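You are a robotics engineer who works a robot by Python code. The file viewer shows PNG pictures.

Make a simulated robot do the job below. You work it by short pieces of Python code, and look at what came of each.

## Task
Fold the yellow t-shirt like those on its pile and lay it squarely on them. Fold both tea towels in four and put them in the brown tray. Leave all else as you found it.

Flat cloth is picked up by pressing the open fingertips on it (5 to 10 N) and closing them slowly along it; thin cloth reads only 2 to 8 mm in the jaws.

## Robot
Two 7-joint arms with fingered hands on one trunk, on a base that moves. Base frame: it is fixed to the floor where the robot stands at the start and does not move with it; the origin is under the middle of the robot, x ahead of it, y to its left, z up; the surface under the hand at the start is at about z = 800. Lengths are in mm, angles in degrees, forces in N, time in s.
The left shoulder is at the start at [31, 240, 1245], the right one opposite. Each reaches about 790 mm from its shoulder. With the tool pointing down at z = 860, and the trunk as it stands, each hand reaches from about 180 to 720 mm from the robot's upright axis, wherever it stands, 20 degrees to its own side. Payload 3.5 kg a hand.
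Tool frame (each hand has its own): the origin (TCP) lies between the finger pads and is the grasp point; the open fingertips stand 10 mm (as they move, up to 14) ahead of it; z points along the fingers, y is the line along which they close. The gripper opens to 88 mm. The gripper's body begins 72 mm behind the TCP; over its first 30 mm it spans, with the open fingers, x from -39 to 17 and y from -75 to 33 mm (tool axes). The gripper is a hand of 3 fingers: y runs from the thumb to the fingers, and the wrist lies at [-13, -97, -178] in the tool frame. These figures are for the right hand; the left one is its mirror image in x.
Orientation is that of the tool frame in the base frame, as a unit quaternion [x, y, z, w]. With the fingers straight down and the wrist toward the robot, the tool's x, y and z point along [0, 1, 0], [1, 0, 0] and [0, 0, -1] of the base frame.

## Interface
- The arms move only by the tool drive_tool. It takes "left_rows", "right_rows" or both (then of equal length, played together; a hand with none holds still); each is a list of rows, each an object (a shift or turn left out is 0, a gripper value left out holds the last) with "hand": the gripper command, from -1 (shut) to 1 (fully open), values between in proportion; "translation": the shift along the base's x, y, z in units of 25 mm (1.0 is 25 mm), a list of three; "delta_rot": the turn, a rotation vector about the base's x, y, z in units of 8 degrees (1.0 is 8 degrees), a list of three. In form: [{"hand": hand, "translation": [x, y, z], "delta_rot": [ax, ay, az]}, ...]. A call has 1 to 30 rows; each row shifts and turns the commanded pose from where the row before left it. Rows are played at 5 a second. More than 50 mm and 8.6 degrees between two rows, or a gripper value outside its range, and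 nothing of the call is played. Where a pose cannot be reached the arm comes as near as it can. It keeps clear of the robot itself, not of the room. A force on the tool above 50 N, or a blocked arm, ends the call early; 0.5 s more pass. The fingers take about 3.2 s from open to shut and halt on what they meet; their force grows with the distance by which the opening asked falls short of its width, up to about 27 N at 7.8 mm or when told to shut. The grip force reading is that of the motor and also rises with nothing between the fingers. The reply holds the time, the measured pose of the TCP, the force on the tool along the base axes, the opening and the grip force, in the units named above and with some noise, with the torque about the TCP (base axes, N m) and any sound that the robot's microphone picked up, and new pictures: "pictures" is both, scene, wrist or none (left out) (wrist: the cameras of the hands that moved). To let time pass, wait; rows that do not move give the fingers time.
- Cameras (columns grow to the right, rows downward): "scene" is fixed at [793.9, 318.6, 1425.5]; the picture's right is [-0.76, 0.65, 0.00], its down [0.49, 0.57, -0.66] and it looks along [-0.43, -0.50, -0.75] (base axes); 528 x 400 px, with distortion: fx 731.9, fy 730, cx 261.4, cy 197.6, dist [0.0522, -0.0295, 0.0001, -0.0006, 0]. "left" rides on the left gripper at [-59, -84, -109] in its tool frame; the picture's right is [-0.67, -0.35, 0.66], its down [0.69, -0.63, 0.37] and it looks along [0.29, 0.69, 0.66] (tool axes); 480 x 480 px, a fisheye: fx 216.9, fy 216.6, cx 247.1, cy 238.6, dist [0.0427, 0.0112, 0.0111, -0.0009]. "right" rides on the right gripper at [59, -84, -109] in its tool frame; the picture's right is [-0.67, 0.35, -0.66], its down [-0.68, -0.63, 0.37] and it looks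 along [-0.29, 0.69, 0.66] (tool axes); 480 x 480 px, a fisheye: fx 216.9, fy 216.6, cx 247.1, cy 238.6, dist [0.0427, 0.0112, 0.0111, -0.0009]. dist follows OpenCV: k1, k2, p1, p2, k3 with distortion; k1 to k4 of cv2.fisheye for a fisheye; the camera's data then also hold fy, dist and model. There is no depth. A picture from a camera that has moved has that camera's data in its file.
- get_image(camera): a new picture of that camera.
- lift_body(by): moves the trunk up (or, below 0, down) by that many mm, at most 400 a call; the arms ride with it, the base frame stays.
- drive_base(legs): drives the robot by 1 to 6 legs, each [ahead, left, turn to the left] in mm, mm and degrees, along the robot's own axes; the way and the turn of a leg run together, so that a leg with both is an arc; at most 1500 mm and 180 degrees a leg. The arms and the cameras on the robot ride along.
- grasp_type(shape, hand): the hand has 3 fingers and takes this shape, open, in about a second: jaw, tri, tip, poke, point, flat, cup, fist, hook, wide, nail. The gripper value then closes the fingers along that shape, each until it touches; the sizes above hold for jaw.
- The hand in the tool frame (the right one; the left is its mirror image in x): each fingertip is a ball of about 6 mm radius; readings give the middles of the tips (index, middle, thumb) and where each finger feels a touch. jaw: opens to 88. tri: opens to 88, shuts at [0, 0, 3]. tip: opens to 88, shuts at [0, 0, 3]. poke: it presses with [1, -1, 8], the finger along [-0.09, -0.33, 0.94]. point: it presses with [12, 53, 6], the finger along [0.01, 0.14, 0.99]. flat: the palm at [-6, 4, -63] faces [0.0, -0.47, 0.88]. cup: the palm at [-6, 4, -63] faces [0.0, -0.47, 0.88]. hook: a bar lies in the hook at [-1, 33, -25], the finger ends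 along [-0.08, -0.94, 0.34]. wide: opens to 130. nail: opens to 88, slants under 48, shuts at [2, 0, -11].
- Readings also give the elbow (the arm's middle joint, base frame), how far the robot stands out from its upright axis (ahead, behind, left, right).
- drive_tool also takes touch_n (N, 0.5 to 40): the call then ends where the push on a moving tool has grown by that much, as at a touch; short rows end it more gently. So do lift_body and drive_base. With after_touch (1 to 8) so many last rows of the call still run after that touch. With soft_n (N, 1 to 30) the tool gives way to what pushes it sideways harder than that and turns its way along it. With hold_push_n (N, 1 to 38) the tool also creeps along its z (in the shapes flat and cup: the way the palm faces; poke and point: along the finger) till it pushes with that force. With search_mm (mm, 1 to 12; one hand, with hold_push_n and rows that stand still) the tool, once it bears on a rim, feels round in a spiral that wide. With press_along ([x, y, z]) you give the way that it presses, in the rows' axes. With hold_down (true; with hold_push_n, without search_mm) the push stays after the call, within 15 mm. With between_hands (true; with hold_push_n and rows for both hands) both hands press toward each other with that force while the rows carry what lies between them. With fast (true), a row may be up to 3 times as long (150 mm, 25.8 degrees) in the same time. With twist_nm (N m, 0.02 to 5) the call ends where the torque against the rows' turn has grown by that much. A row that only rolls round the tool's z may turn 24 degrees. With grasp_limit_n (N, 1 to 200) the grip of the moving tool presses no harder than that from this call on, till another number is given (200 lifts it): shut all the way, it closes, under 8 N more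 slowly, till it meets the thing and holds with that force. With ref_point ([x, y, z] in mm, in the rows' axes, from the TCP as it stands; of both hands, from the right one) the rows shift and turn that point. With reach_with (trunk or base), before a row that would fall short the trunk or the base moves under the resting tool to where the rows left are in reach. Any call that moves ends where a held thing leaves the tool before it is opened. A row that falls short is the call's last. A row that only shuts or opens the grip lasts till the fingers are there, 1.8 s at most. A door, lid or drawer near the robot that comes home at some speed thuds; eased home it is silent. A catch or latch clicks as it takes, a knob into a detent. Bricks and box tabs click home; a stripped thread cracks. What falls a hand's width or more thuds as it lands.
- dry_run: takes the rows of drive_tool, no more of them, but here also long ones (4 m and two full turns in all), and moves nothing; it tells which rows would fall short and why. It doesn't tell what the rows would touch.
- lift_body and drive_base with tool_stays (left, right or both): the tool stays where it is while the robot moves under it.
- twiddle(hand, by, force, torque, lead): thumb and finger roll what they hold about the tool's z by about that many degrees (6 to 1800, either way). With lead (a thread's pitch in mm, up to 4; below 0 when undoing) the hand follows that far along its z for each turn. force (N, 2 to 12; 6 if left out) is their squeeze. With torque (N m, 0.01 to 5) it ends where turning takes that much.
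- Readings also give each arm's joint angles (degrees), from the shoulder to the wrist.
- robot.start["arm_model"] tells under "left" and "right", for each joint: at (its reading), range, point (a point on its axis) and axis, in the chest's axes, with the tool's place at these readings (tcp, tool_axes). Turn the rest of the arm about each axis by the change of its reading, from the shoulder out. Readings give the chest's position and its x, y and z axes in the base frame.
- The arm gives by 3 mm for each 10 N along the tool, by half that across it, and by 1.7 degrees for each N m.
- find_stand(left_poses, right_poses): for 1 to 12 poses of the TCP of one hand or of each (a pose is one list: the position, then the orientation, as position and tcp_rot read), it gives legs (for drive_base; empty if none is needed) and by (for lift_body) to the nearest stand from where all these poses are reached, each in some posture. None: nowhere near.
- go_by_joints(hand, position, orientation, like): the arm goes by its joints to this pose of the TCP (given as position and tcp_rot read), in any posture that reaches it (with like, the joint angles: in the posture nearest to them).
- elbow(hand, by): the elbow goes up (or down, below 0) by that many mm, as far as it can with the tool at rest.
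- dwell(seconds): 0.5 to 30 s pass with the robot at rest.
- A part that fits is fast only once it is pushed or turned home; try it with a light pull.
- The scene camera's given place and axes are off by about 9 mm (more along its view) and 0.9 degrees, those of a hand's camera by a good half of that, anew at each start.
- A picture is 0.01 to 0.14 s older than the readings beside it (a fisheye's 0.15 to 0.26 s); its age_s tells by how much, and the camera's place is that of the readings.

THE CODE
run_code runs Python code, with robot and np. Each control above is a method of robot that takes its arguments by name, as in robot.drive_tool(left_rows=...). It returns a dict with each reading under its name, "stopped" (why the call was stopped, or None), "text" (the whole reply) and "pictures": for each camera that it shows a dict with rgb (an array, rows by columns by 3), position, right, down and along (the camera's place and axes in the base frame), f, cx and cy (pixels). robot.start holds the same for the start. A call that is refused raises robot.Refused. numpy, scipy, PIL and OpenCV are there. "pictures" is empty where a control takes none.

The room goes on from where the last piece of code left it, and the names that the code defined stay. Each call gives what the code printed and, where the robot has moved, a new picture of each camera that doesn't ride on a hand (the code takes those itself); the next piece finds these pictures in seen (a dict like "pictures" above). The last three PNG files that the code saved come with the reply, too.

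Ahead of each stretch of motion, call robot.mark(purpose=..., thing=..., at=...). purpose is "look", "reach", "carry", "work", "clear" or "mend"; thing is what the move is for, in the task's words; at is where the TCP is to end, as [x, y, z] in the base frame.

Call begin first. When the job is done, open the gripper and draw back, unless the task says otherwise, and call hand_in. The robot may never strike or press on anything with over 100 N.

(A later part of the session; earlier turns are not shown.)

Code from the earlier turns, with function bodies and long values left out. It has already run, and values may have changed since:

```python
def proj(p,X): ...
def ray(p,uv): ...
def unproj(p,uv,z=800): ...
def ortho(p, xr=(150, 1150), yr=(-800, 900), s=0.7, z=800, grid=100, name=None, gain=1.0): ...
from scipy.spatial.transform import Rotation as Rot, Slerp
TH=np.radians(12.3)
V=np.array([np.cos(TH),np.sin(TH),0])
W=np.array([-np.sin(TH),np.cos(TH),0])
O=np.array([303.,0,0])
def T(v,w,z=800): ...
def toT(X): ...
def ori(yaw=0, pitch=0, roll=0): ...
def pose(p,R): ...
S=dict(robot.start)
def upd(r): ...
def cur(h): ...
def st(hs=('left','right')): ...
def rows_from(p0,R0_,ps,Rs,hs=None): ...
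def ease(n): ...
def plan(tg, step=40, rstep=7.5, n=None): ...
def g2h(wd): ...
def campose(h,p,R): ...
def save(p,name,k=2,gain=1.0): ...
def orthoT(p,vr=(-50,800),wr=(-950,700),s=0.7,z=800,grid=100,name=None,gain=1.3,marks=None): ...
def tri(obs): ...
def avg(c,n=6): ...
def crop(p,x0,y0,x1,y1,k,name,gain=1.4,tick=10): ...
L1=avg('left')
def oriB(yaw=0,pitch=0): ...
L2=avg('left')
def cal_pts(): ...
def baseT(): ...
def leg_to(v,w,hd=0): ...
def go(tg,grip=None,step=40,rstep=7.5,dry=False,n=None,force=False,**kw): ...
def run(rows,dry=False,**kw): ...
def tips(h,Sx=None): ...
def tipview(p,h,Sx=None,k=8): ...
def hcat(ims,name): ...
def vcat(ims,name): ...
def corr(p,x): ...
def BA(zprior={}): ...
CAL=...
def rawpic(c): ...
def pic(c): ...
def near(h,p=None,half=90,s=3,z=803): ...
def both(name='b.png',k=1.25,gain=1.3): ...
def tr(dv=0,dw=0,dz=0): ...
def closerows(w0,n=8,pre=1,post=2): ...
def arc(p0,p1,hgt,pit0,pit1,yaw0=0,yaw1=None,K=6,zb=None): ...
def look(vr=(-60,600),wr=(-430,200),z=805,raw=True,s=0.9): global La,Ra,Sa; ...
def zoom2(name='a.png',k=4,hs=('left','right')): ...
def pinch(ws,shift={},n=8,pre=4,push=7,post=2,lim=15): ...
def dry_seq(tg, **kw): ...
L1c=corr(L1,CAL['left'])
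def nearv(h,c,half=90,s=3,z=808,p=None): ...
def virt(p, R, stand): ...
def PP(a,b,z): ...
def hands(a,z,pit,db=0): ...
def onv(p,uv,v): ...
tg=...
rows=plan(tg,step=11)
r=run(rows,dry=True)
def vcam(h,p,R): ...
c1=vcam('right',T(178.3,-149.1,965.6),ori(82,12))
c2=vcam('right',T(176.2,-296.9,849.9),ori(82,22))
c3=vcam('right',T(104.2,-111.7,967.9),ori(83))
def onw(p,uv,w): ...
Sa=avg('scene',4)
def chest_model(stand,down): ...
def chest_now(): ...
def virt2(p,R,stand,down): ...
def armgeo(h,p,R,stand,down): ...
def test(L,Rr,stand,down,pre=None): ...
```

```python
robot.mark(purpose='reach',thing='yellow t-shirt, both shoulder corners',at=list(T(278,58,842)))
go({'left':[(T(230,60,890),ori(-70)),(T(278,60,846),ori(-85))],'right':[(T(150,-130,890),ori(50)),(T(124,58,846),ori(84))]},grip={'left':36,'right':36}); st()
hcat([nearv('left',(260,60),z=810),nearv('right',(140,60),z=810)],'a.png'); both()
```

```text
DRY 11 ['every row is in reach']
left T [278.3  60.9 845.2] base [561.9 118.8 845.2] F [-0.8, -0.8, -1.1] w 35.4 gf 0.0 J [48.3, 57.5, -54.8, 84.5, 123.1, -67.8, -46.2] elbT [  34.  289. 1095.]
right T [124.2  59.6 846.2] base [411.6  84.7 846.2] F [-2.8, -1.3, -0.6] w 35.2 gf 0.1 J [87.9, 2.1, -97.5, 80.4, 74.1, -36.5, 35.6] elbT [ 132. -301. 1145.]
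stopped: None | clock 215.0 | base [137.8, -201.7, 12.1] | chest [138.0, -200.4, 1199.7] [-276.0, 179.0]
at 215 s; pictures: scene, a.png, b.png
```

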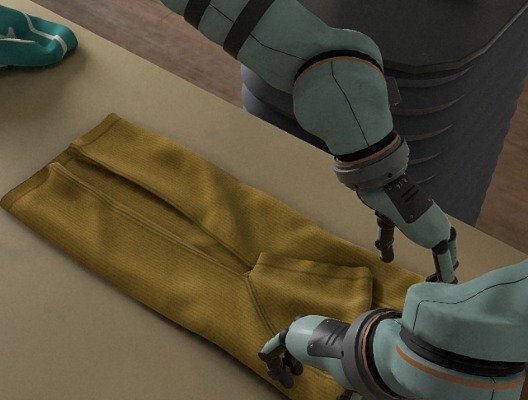

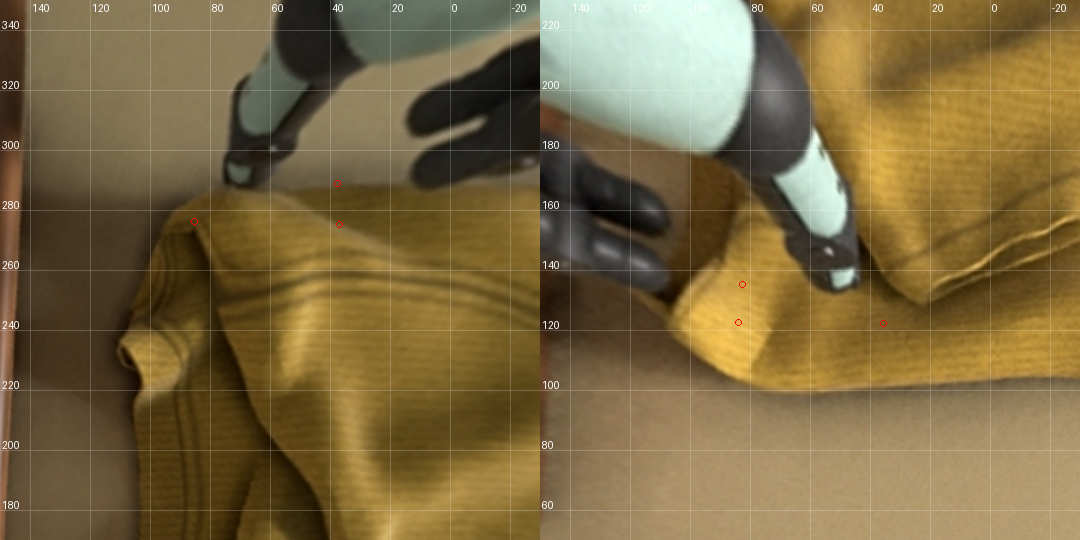

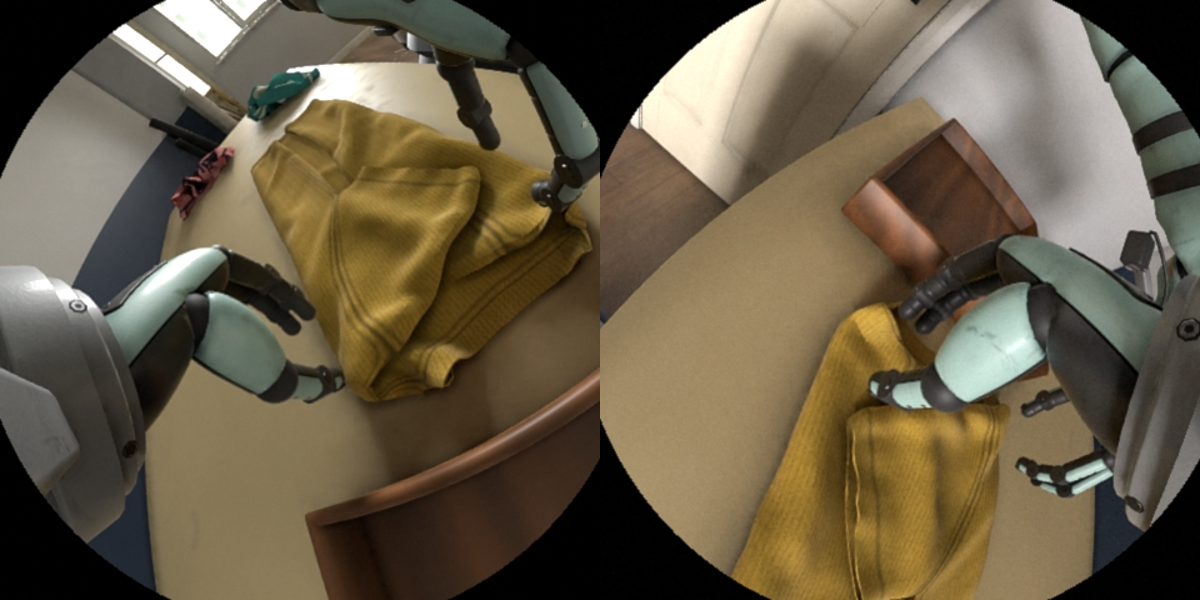

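```python
go({'left':[(T(270,68,836),ori(-85)),(T(270,68,817),ori(-85))],'right':[(T(120,73,838),ori(84)),(T(120,73,817),ori(84))]},step=9)
robot.mark(purpose='work',thing='yellow t-shirt, fold in half',at=list(T(274,-280,840)))
r=pinch({'left':35,'right':35},{'left':8,'right':-8}); zoom2()
if not r['stopped']:
    go({'left':[(T(270,52,845),ori(-85)),(T(271,5,920),ori(-85,-3)),(T(273,-70,975),ori(-83,-6)),(T(275,-135,975),ori(-82,-8))],
        'right':[(T(120,57,845),ori(84)),(T(121,9,920),ori(84,3)),(T(123,-67,975),ori(83,8)),(T(125,-133,975),ori(82,12))]},step=22); st(); both()
```

```text
DRY 5 ['every row is in reach']
left T [270.7  58.3 812.1] base [555.1 114.6 812.1] F [0.2, 0.5, 7.1] w 10.3 gf 15.2 J [45.3, 54.8, -55.0, 82.1, 120.3, -64.9, -49.3] elbT [  29.  282. 1076.]
right T [119.1  65.6 810.6] base [405.4  89.5 810.6] F [0.3, 2.4, 8.5] w 8.8 gf 15.2 J [81.4, -1.1, -97.4, 74.1, 72.3, -35.4, 30.3] elbT [ 119. -295. 1109.]
stopped: None | clock 220.3 | base [137.8, -201.7, 12.1] | chest [136.5, -200.8, 1199.7] [-276.0, 179.0]
left [[-5.6, 9.8, 2.1], [9.3, 9.9, 1.5], [-1.7, -3.7, -0.5]]
right [[5.8, 10.7, 2.6], [-9.6, 8.9, 1.9], [1.0, -2.0, 0.1]]
DRY 13 ['every row is in reach']
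left T [ 275.3 -135.   971.8] base [600.7 -73.3 971.8] F [-1.3, -1.8, -2.1] w 9.2 gf 15.2 J [76.7, 41.7, -66.0, 93.2, 111.0, -74.9, 2.3] elbT [ 131.  185. 1164.]
right T [ 125.2 -135.4  971.9] base [ 454.2 -105.6  971.9] F [0.1, 1.2, 0.1] w 6.0 gf 14.6 J [82.9, 51.0, -87.0, 128.8, 66.1, -34.7, 36.8] elbT [ 118. -545. 1202.]
stopped: None | clock 223.9 | base [137.8, -201.7, 12.1] | chest [138.7, -202.2, 1199.6] [-276.0, 179.0]
at 224 s; pictures: scene, a.png, b.png
```

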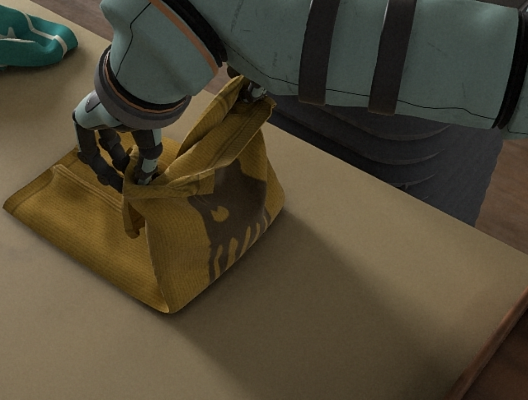

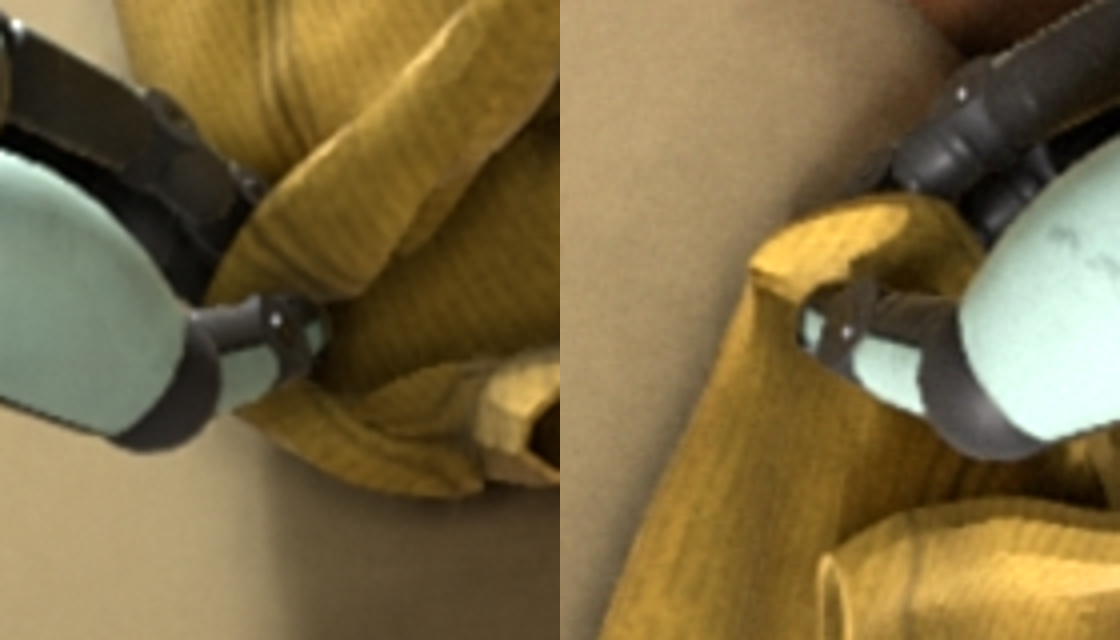

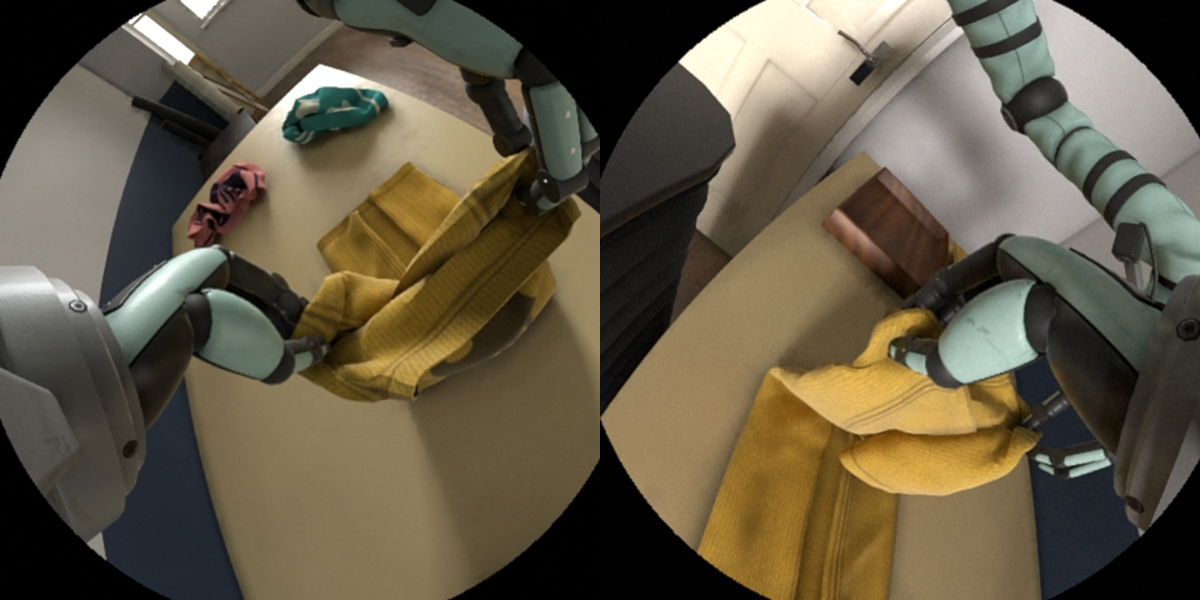

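```python
Sa=pic('scene'); print(toT(unproj(Sa,[(283,205),(170,313),(3,207)],805)))
go({'left':[(T(277,-210,940),ori(-80,-10)),(T(279,-265,882),ori(-80,-14)),(T(280,-284,842),ori(-80,-16))],
    'right':[(T(127,-209,940),ori(82,16)),(T(129,-264,882),ori(82,20)),(T(130,-283,842),ori(82,24))]},step=20); st(); look(vr=(0,400),wr=(-500,0),z=812,s=1.15)
```

```text
[[ 109.45143136 -102.62644173  805.        ]
 [ 291.44880453 -107.97020396  805.        ]
 [ 299.987894   -348.37321731  805.        ]]
DRY 11 ['every row is in reach']
left T [ 279.4 -284.   841.8] base [ 636.5 -218.   841.8] F [-0.5, -1.5, 0.3] w 8.8 gf 14.9 J [77.3, 4.2, -74.2, 51.8, 98.1, -68.9, -0.9] elbT [ 1.280e+02 -1.000e+00  1.105e+03]
right T [ 130.2 -282.4  842.2] base [ 490.4 -248.2  842.2] F [-0.2, 1.0, 0.4] w 6.0 gf 15.0 J [76.8, 64.9, -120.1, 115.8, 49.9, 21.8, -3.0] elbT [  63. -615. 1191.]
stopped: None | clock 227.5 | base [137.8, -201.7, 12.1] | chest [138.8, -203.7, 1199.6] [-276.0, 179.0]
at 228 s; pictures: scene, a.png, c.png, b.png
```

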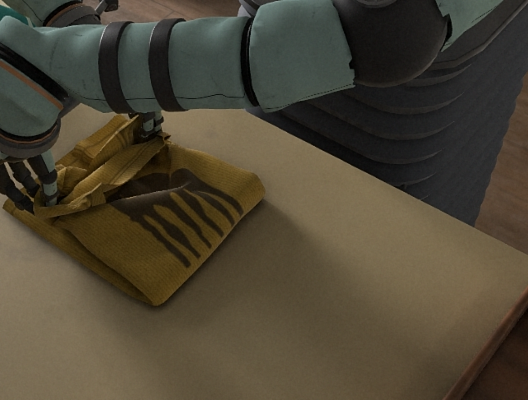

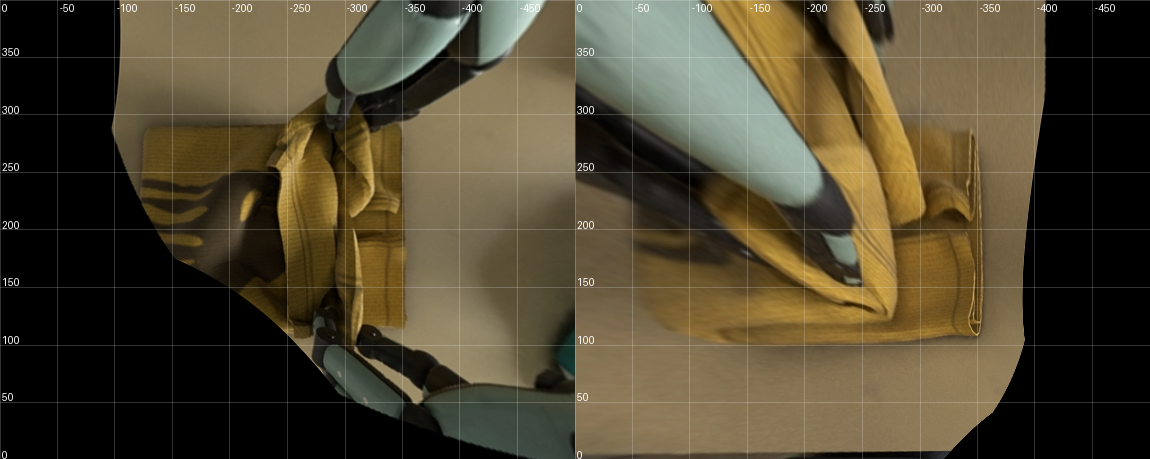

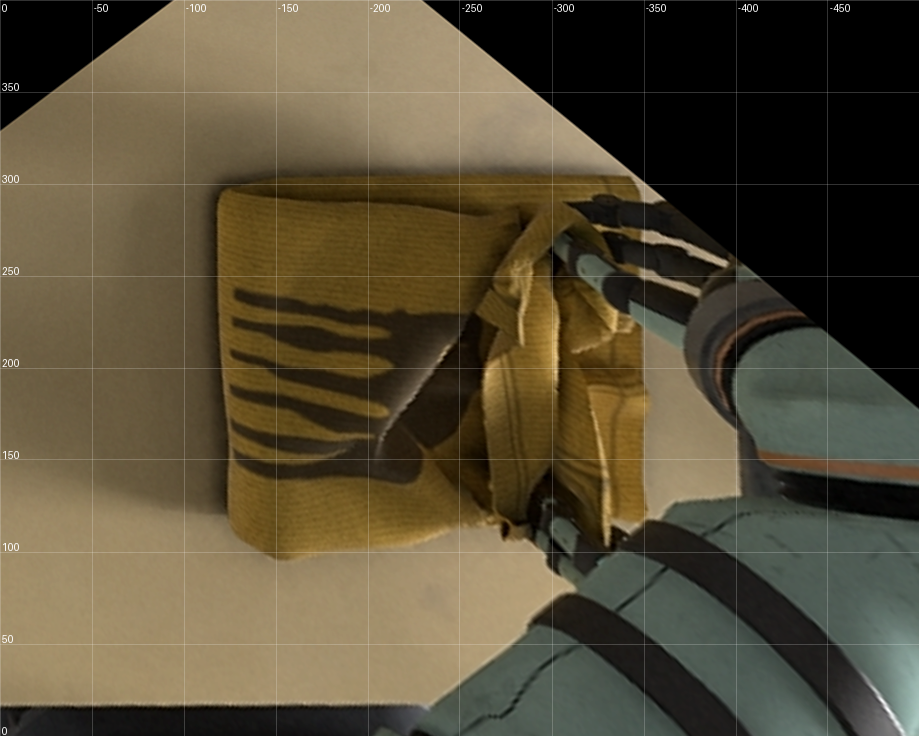

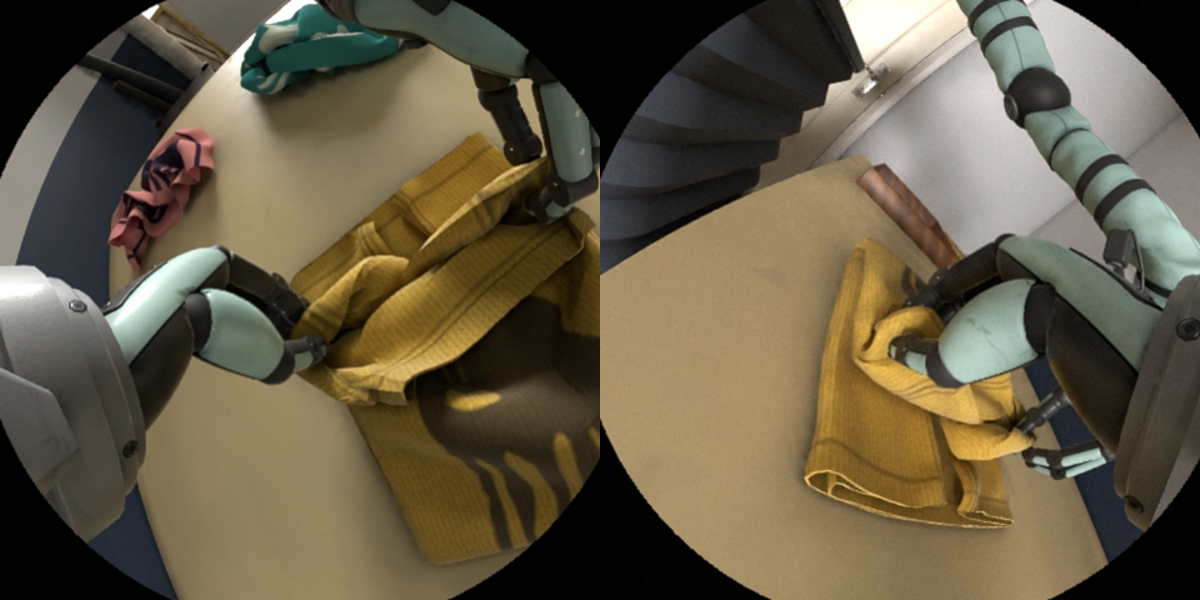

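```python
robot.mark(purpose='clear',thing='yellow t-shirt',at=list(T(203,-215,870)))
tg={'left':[(T(280,-292,838),ori(-80,-6)),(T(280,-296,895),ori(-75,0)),(T(270,-150,915),ori(-50)),(T(170,-50,900),ori(-25))],
    'right':[(T(130,-292,838),ori(82,12)),(T(130,-300,895),ori(72,4)),(T(170,-275,910),ori(35)),(T(203,-215,880),ori(8))]}
rows=plan(tg,step=26)
for h in rows: rows[h].insert(0,{'hand':g2h(26)})
rows['right'][5]['hand']=g2h(84); rows['left'][5]['hand']=g2h(42)
r=run(rows,dry=True)
if 'every row' in r['text']: run(rows); st(); look(vr=(0,400),wr=(-500,0),z=820,s=1.15)
```

```text
DRY 19 ['every row is in reach']
left T [170.  -49.4 898.9] base [479.6 -12.1 898.9] F [-0.8, -2.9, -1.7] w 41.5 gf 0.0 J [54.2, 58.3, -71.1, 135.3, 53.2, -84.5, 93.7] elbT [  47.  285. 1110.]
right T [ 202.7 -215.2  879.5] base [ 546.9 -167.1  879.5] F [-1.1, -0.1, -0.4] w 81.6 gf 0.0 J [64.2, 40.8, -79.8, 122.2, 57.2, -101.2, 121.6] elbT [ 103. -526. 1098.]
stopped: None | clock 233.1 | base [137.8, -201.7, 12.1] | chest [137.8, -201.9, 1199.9] [-276.0, 179.0]
at 233 s; pictures: scene, a.png, c.png, b.png
```

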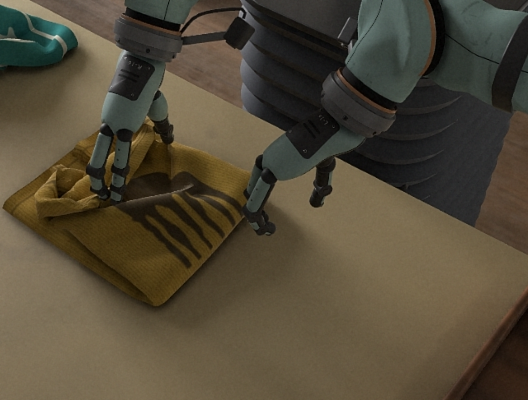

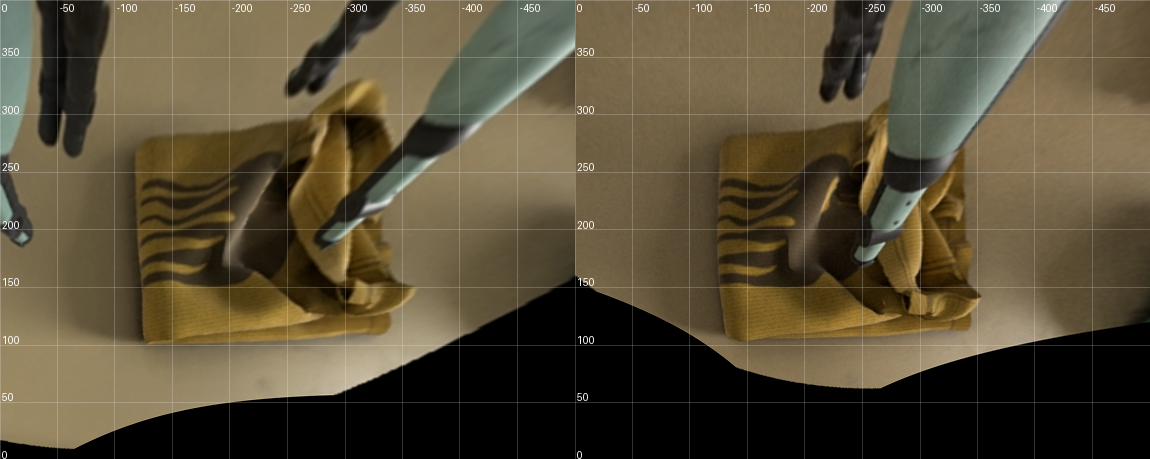

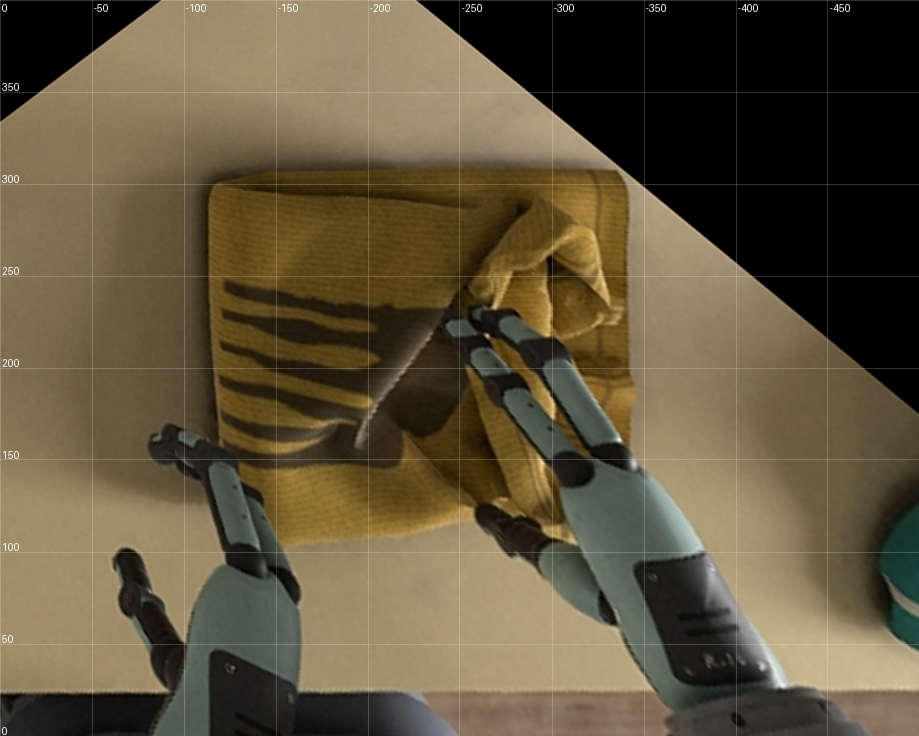

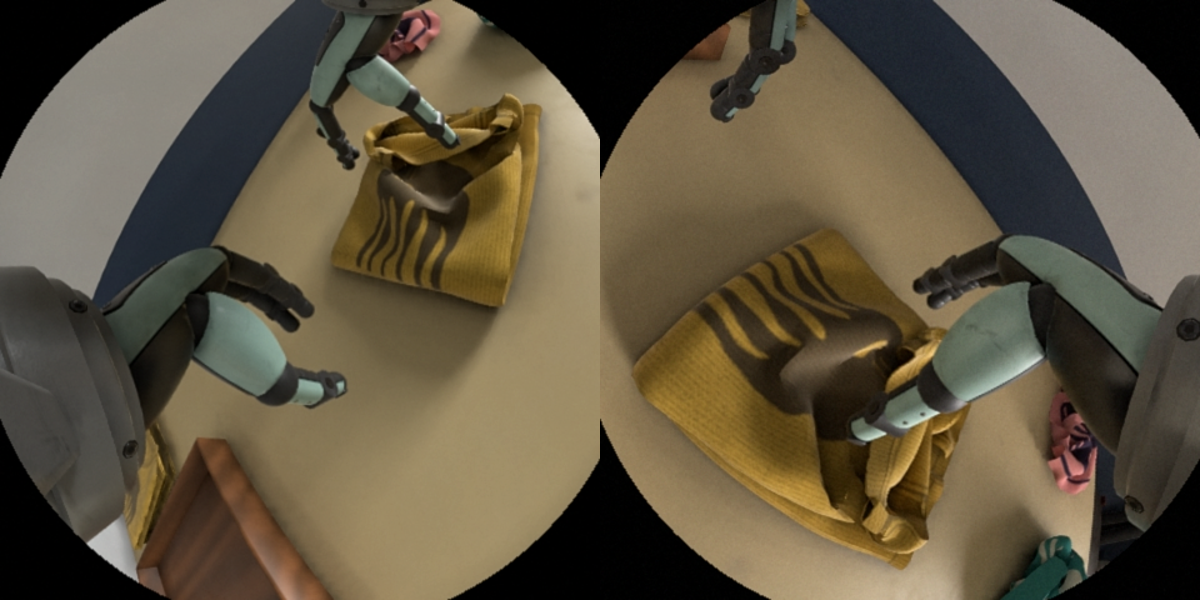

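```python
robot.mark(purpose='work',thing='yellow t-shirt, stroke the collar flat',at=list(T(200,-385,820)))
go({'right':[(T(201,-212,848),ori(5)),(T(200,-224,832),ori(5)),(T(200,-270,829),ori(5)),(T(200,-325,824),ori(5)),(T(200,-380,820),ori(5)),(T(205,-388,865),ori(5)),(T(240,-330,900),ori(20))]},step=13)
st(); look(vr=(0,400),wr=(-500,0),z=818,s=1.15)
```

```text
DRY 29 ['every row is in reach']
left T [170.1 -50.2 899.5] base [479.9 -12.8 899.5] F [-0.4, -2.7, -1.5] w 41.5 gf 0.1 J [54.2, 58.3, -71.1, 135.2, 53.2, -84.5, 93.7] elbT [  47.  285. 1110.]
right T [ 240.3 -330.2  900.2] base [ 608.1 -271.4  900.2] F [-0.6, -1.9, 0.1] w 81.6 gf 0.1 J [69.3, 67.1, -84.9, 124.0, 52.2, -62.6, 89.9] elbT [  52. -624. 1183.]
stopped: None | clock 239.3 | base [137.8, -201.7, 12.1] | chest [137.7, -202.4, 1200.3] [-276.0, 179.0]
at 239 s; pictures: scene, a.png, c.png, b.png
```

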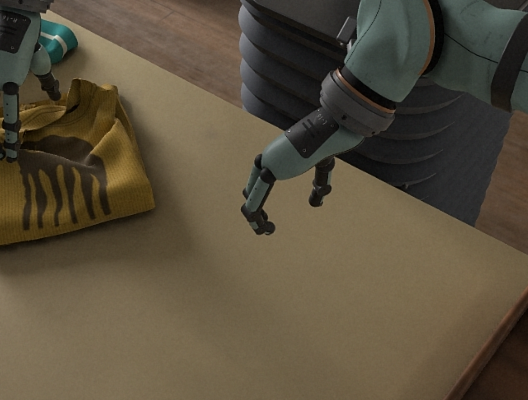

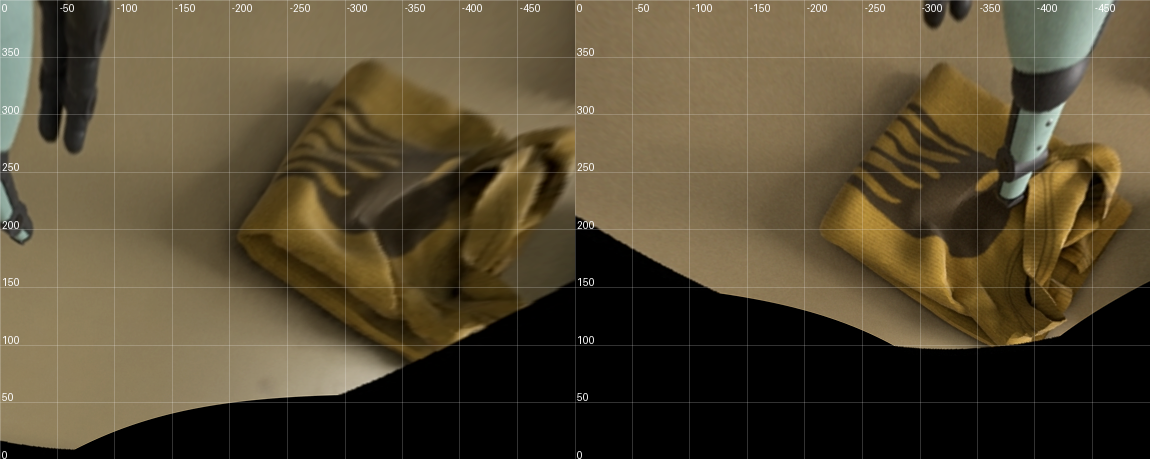

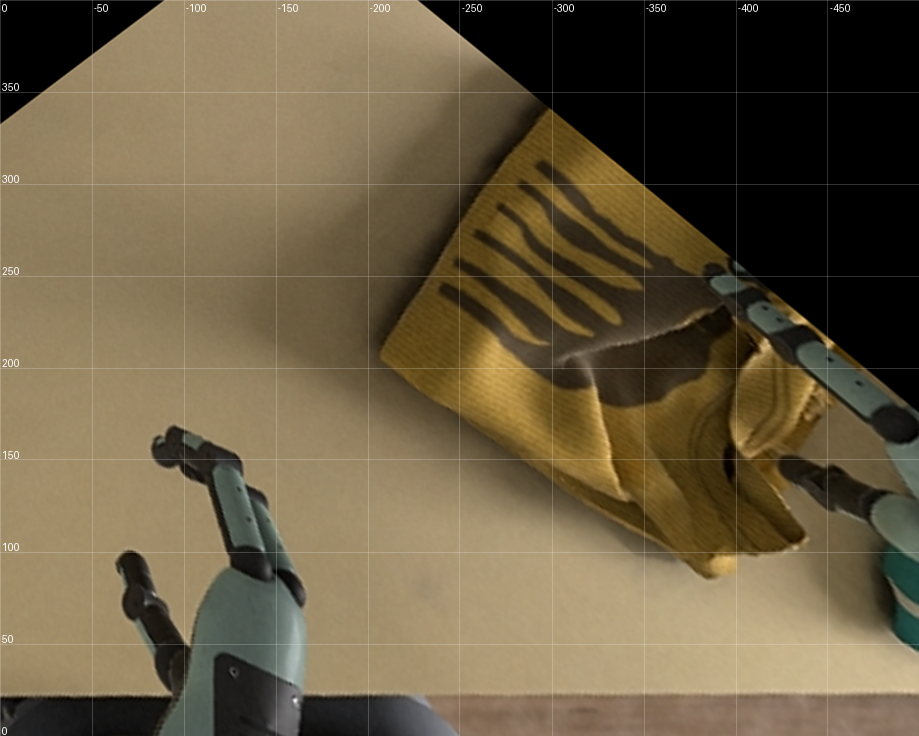

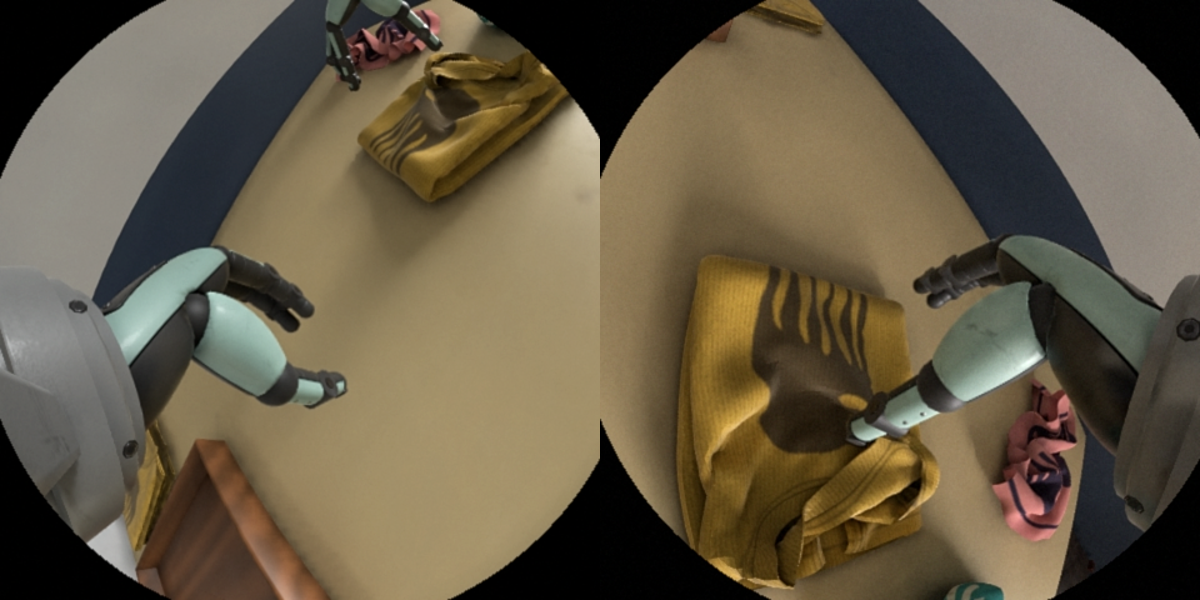

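```python
La=avg('left',8);Ra=avg('right',8);Sa=avg('scene',8)
crop(Ra,55,190,295,480,3,'a.png',1.6,tick=20)
crop(La,280,30,470,175,6,'b.png',1.7,tick=20)
crop(Sa,0,60,170,255,5,'c.png',1.9,tick=20)
```

```text
at 239 s; pictures: a.png, b.png, c.png
```

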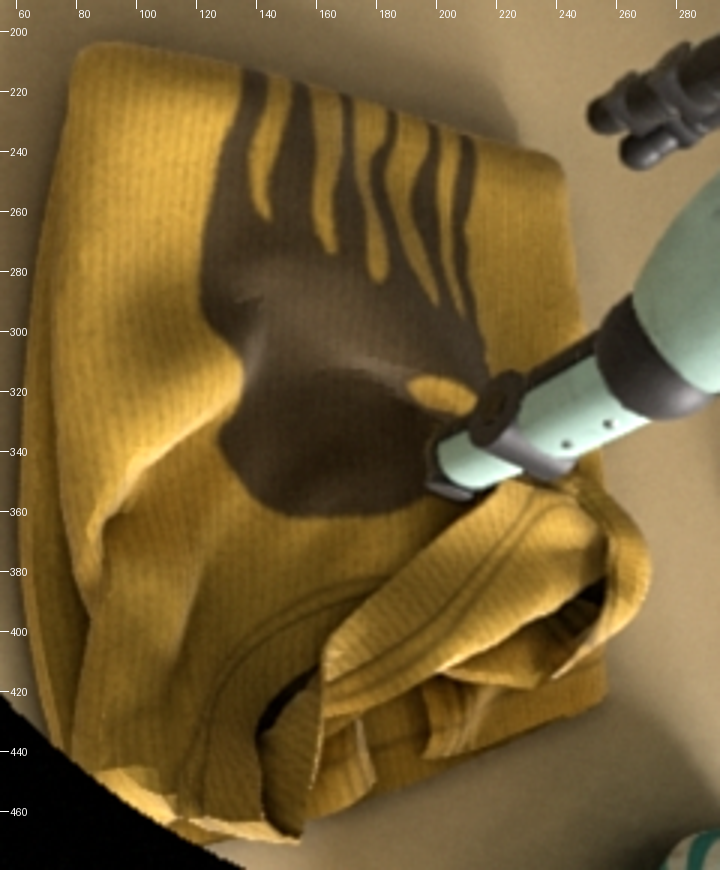

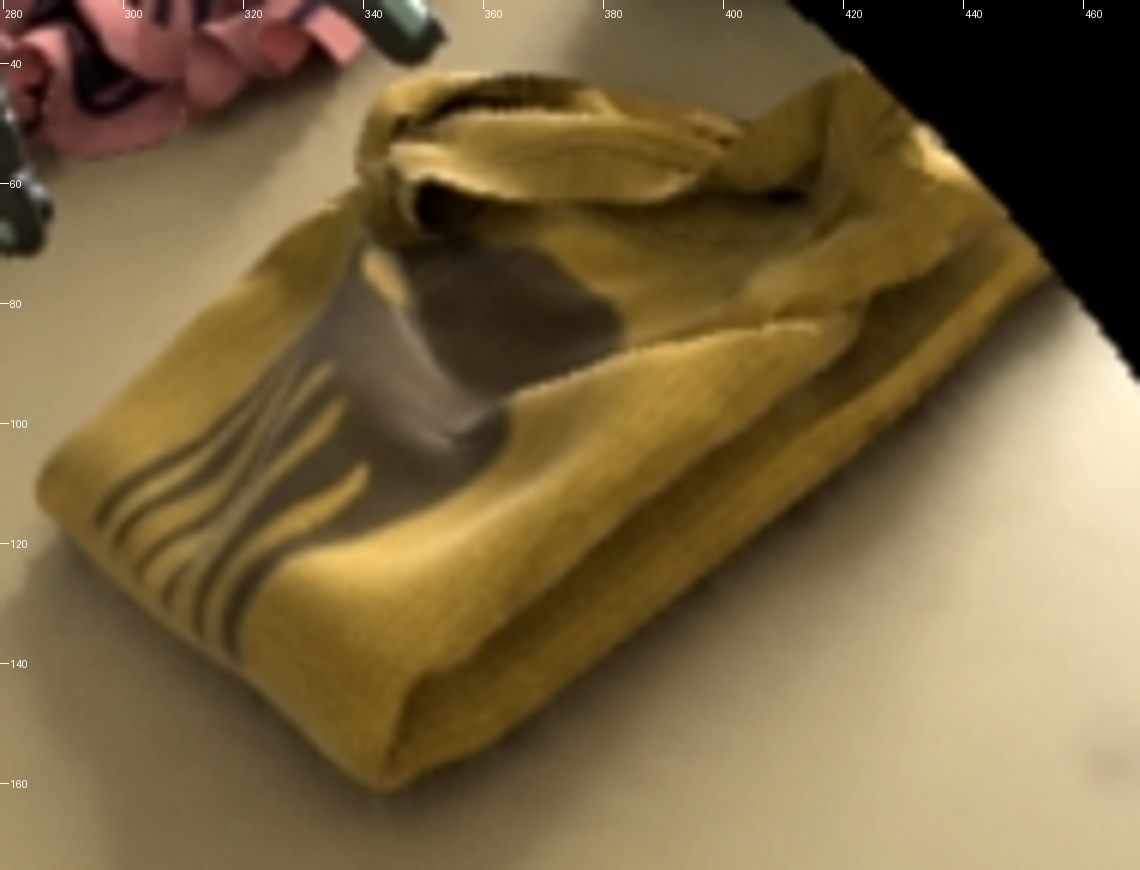

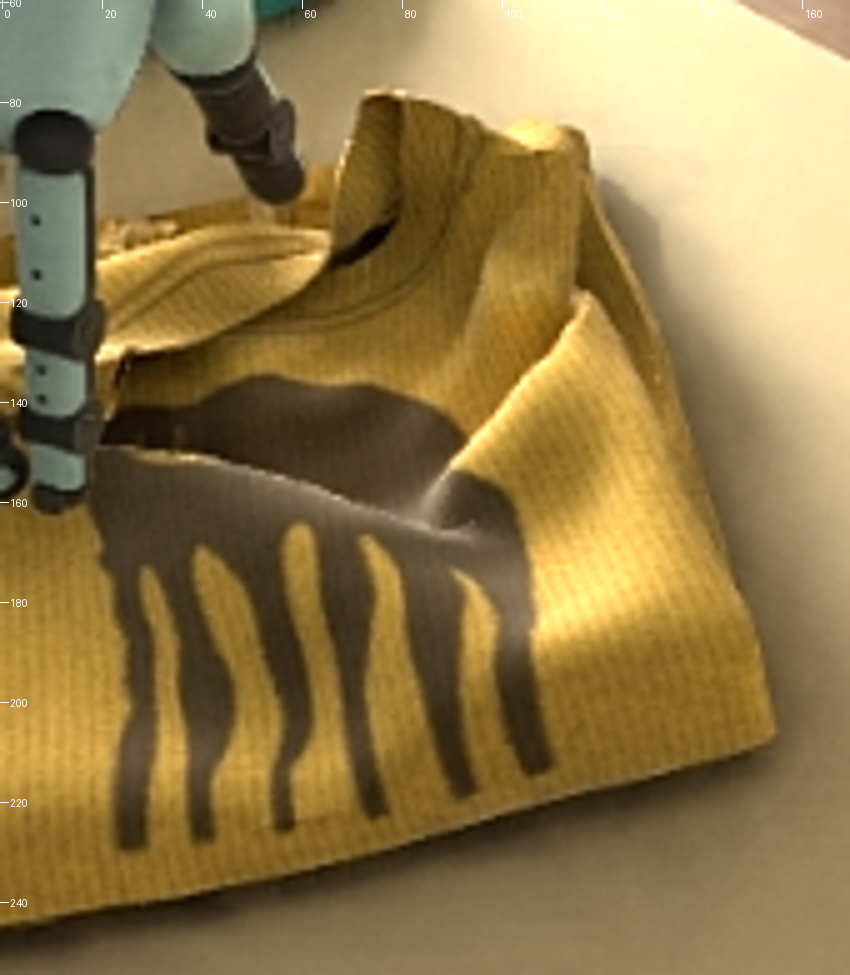

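```python
print('neck far',tri([(Ra,(227,350)),(La,(345,55))]))
print('cuff outer',tri([(Ra,(268,378)),(La,(343,44))]))
print('collar mid',tri([(Ra,(163,405)),(La,(398,57)),(Sa,(65,113))]))
print('neck near',tri([(Ra,(152,468)),(La,(421,41)),(Sa,(74,79))]))
print('dent',tri([(Ra,(137,300)),(La,(355,101)),(Sa,(86,163))]))
print('crease near',toT(unproj(Sa,[(153,208)],806)),toT(unproj(La,[(343,161)],803)),toT(unproj(Ra,[(82,205)],822)))
print('crease far',toT(unproj(La,[(286,111)],808)),toT(unproj(Ra,[(241,242)],820)))
print('hem far',toT(unproj(Ra,[(257,422)],808)),'hem near',toT(unproj(La,[(455,75)],805)))
orthoT(Ra,vr=(60,380),wr=(-520,-180),s=2.6,z=826,grid=20,name='a.png')
```

```text
neck far (array([ 227.31432955, -378.41951994,  857.25347015]), [1.8, 1.8])
cuff outer (array([ 249.82231657, -436.28495877,  849.15656572]), [3.4, 3.4])
collar mid (array([ 163.10997357, -388.81097283,  828.65862214]), [2.7, 5.1, 3.0])
neck near (array([ 126.48340984, -408.98681724,  842.388396  ]), [1.0, 1.5, 1.3])
dent (array([ 205.08497811, -308.74745342,  822.13247161]), [4.8, 3.1, 2.5])
crease near [[ 201.26857091 -214.6160681   806.        ]] [[ 203.96957648 -216.98794617  803.        ]] [[ 196.30623089 -214.52384924  822.        ]]
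crease far [[ 357.36709343 -323.85250611  808.        ]] [[ 345.07875881 -316.13414067  820.        ]]
hem far [[ 223.69117023 -495.84513501  808.        ]] hem near [[  86.12928143 -377.0723126   805.        ]]
at 239 s; pictures: a.png
```

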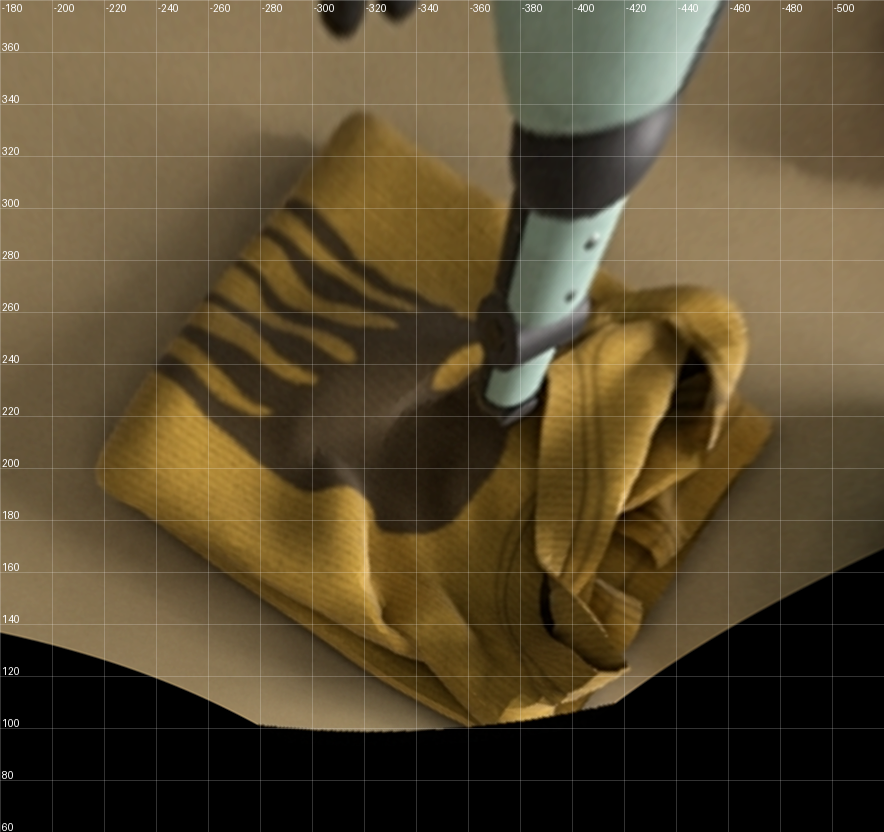

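```python
CC=np.array([275,-268.]);uu=np.array([-0.575,-0.818]);ll=np.array([0.818,-0.575])
def K(u,l,z): q=CC+u*uu+l*ll; return T(q[0],q[1],z)
tg={'left':[(K(-20,20,885),ori(-45)),(K(18,42,855),ori(-50)),(K(18,42,822),ori(-50))],'right':[(K(120,40,905),ori(45,10)),(K(92,36,885),ori(55,20)),(K(88,36,846),ori(55,20))]}
robot.mark(purpose='mend',thing='yellow t-shirt, hold it and push the cuffed collar flat',at=list(K(88,36,846)))
go(tg,grip={'right':8},step=25,dry=True)
```

```text
DRY 15 ['every row is in reach']
at 239 s; pictures: scene
```

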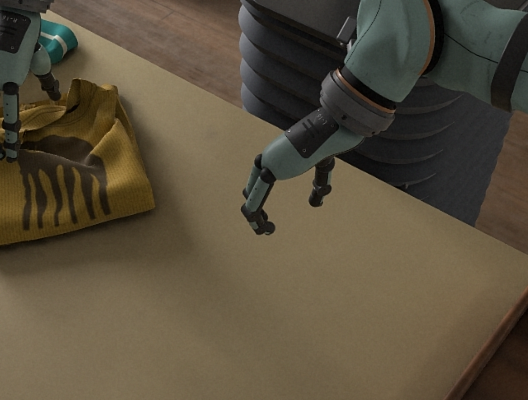

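```python
tg={'left':[(K(-20,20,885),ori(-45)),(K(15,42,855),ori(-50)),(K(15,42,822),ori(-50))],'right':[(K(110,40,908),ori(45,10)),(K(80,36,890),ori(55,18)),(K(76,36,852),ori(55,18))]}
go(tg,grip={'right':8},step=22)
r=run({'left':[{} for _ in range(6)]},hold_push_n=5,hold_down=True); st(); both()
```

```text
DRY 17 ['every row is in reach']
left T [ 300.6 -304.3  818.1] base [ 661.5 -233.3  818.1] F [-1.2, -2.2, 4.0] w 41.5 gf 0.1 J [69.6, 7.5, -75.5, 61.6, 62.5, -49.9, 39.7] elbT [ 118.   26. 1071.]
right T [ 260.9 -350.1  852.6] base [ 632.5 -286.5  852.6] F [-0.1, -0.2, -0.9] w 9.9 gf 0.1 J [64.6, 70.5, -95.1, 104.8, 42.9, 2.9, 28.9] elbT [  30. -641. 1172.]
stopped: None | clock 245.4 | base [137.8, -201.7, 12.1] | chest [138.1, -203.8, 1200.0] [-276.0, 179.0]
at 245 s; pictures: scene, b.png
```

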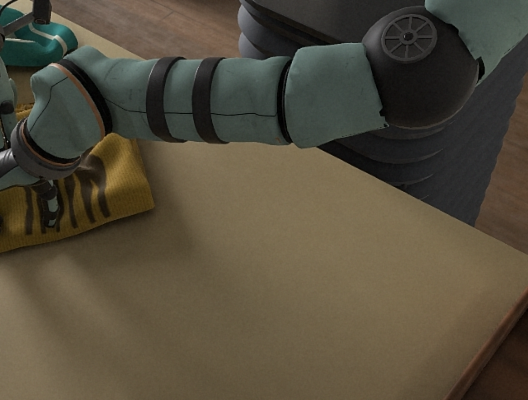

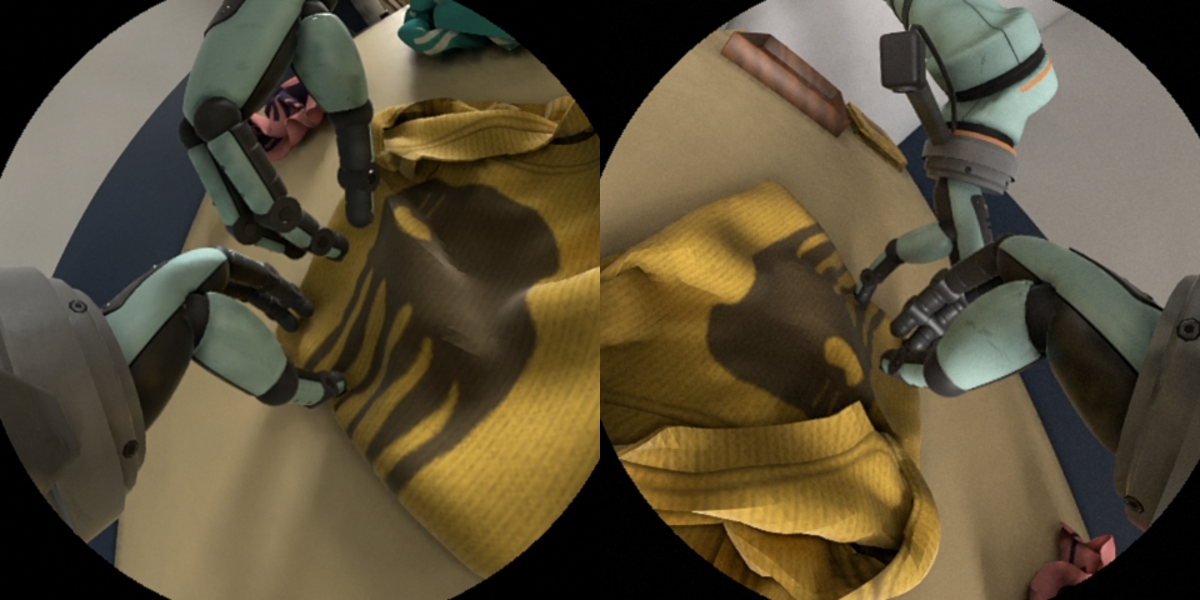

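```python
go({'right':[(K(120,38,845),ori(55,18)),(K(175,44,834),ori(55,14)),(K(225,48,825),ori(55,10)),(K(265,48,823),ori(55,8)),(K(268,48,870),ori(55,5))]},step=12); st(); both()
```

```text
DRY 22 ['every row is in reach']
left T [ 300.8 -303.8  817.8] base [ 661.6 -232.8  817.8] F [0.5, -2.4, 5.3] w 42.6 gf 0.0 J [69.7, 7.7, -75.5, 61.9, 62.5, -50.0, 39.8] elbT [ 119.   27. 1070.]
right T [ 160.  -514.8  869.8] base [ 569.  -468.9  869.8] F [-1.1, 1.5, 0.2] w 10.0 gf 0.0 J [92.3, 93.5, -135.9, 113.0, 7.1, 17.1, 52.4] elbT [ -50. -677. 1275.]
stopped: None | clock 250.5 | base [137.8, -201.7, 12.1] | chest [138.2, -204.2, 1198.8] [-276.0, 179.0]
at 250 s; pictures: scene, b.png
```

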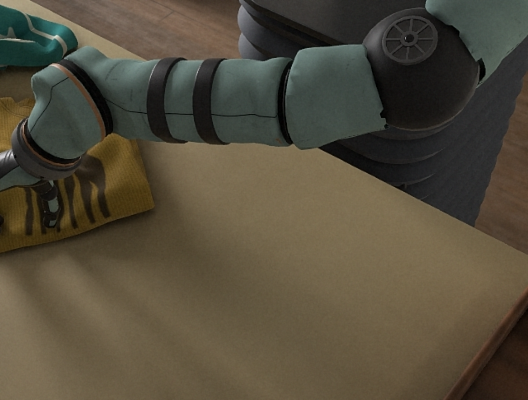

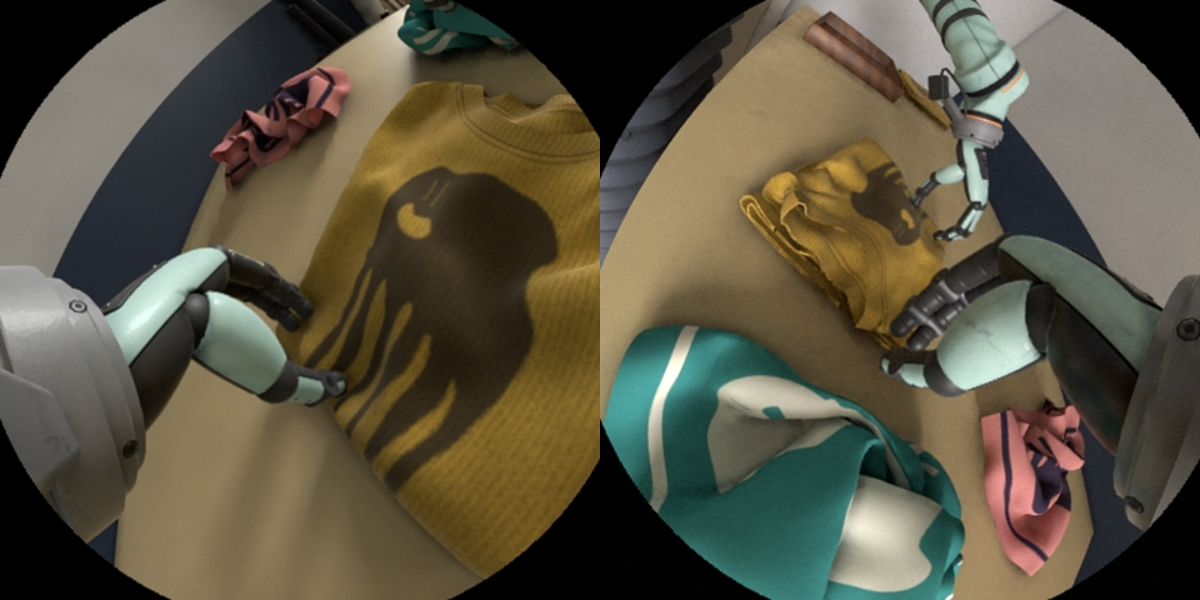

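```python
Ra=avg('right',8);Sa=avg('scene',8)
crop(Ra,100,100,290,290,5,'a.png',1.5,tick=20)
crop(Sa,0,60,170,255,4,'c.png',1.9,tick=20)
orthoT(Ra,vr=(40,380),wr=(-540,-180),s=2.4,z=822,grid=20,name='b.png')
```

```text
at 250 s; pictures: a.png, c.png, b.png
```

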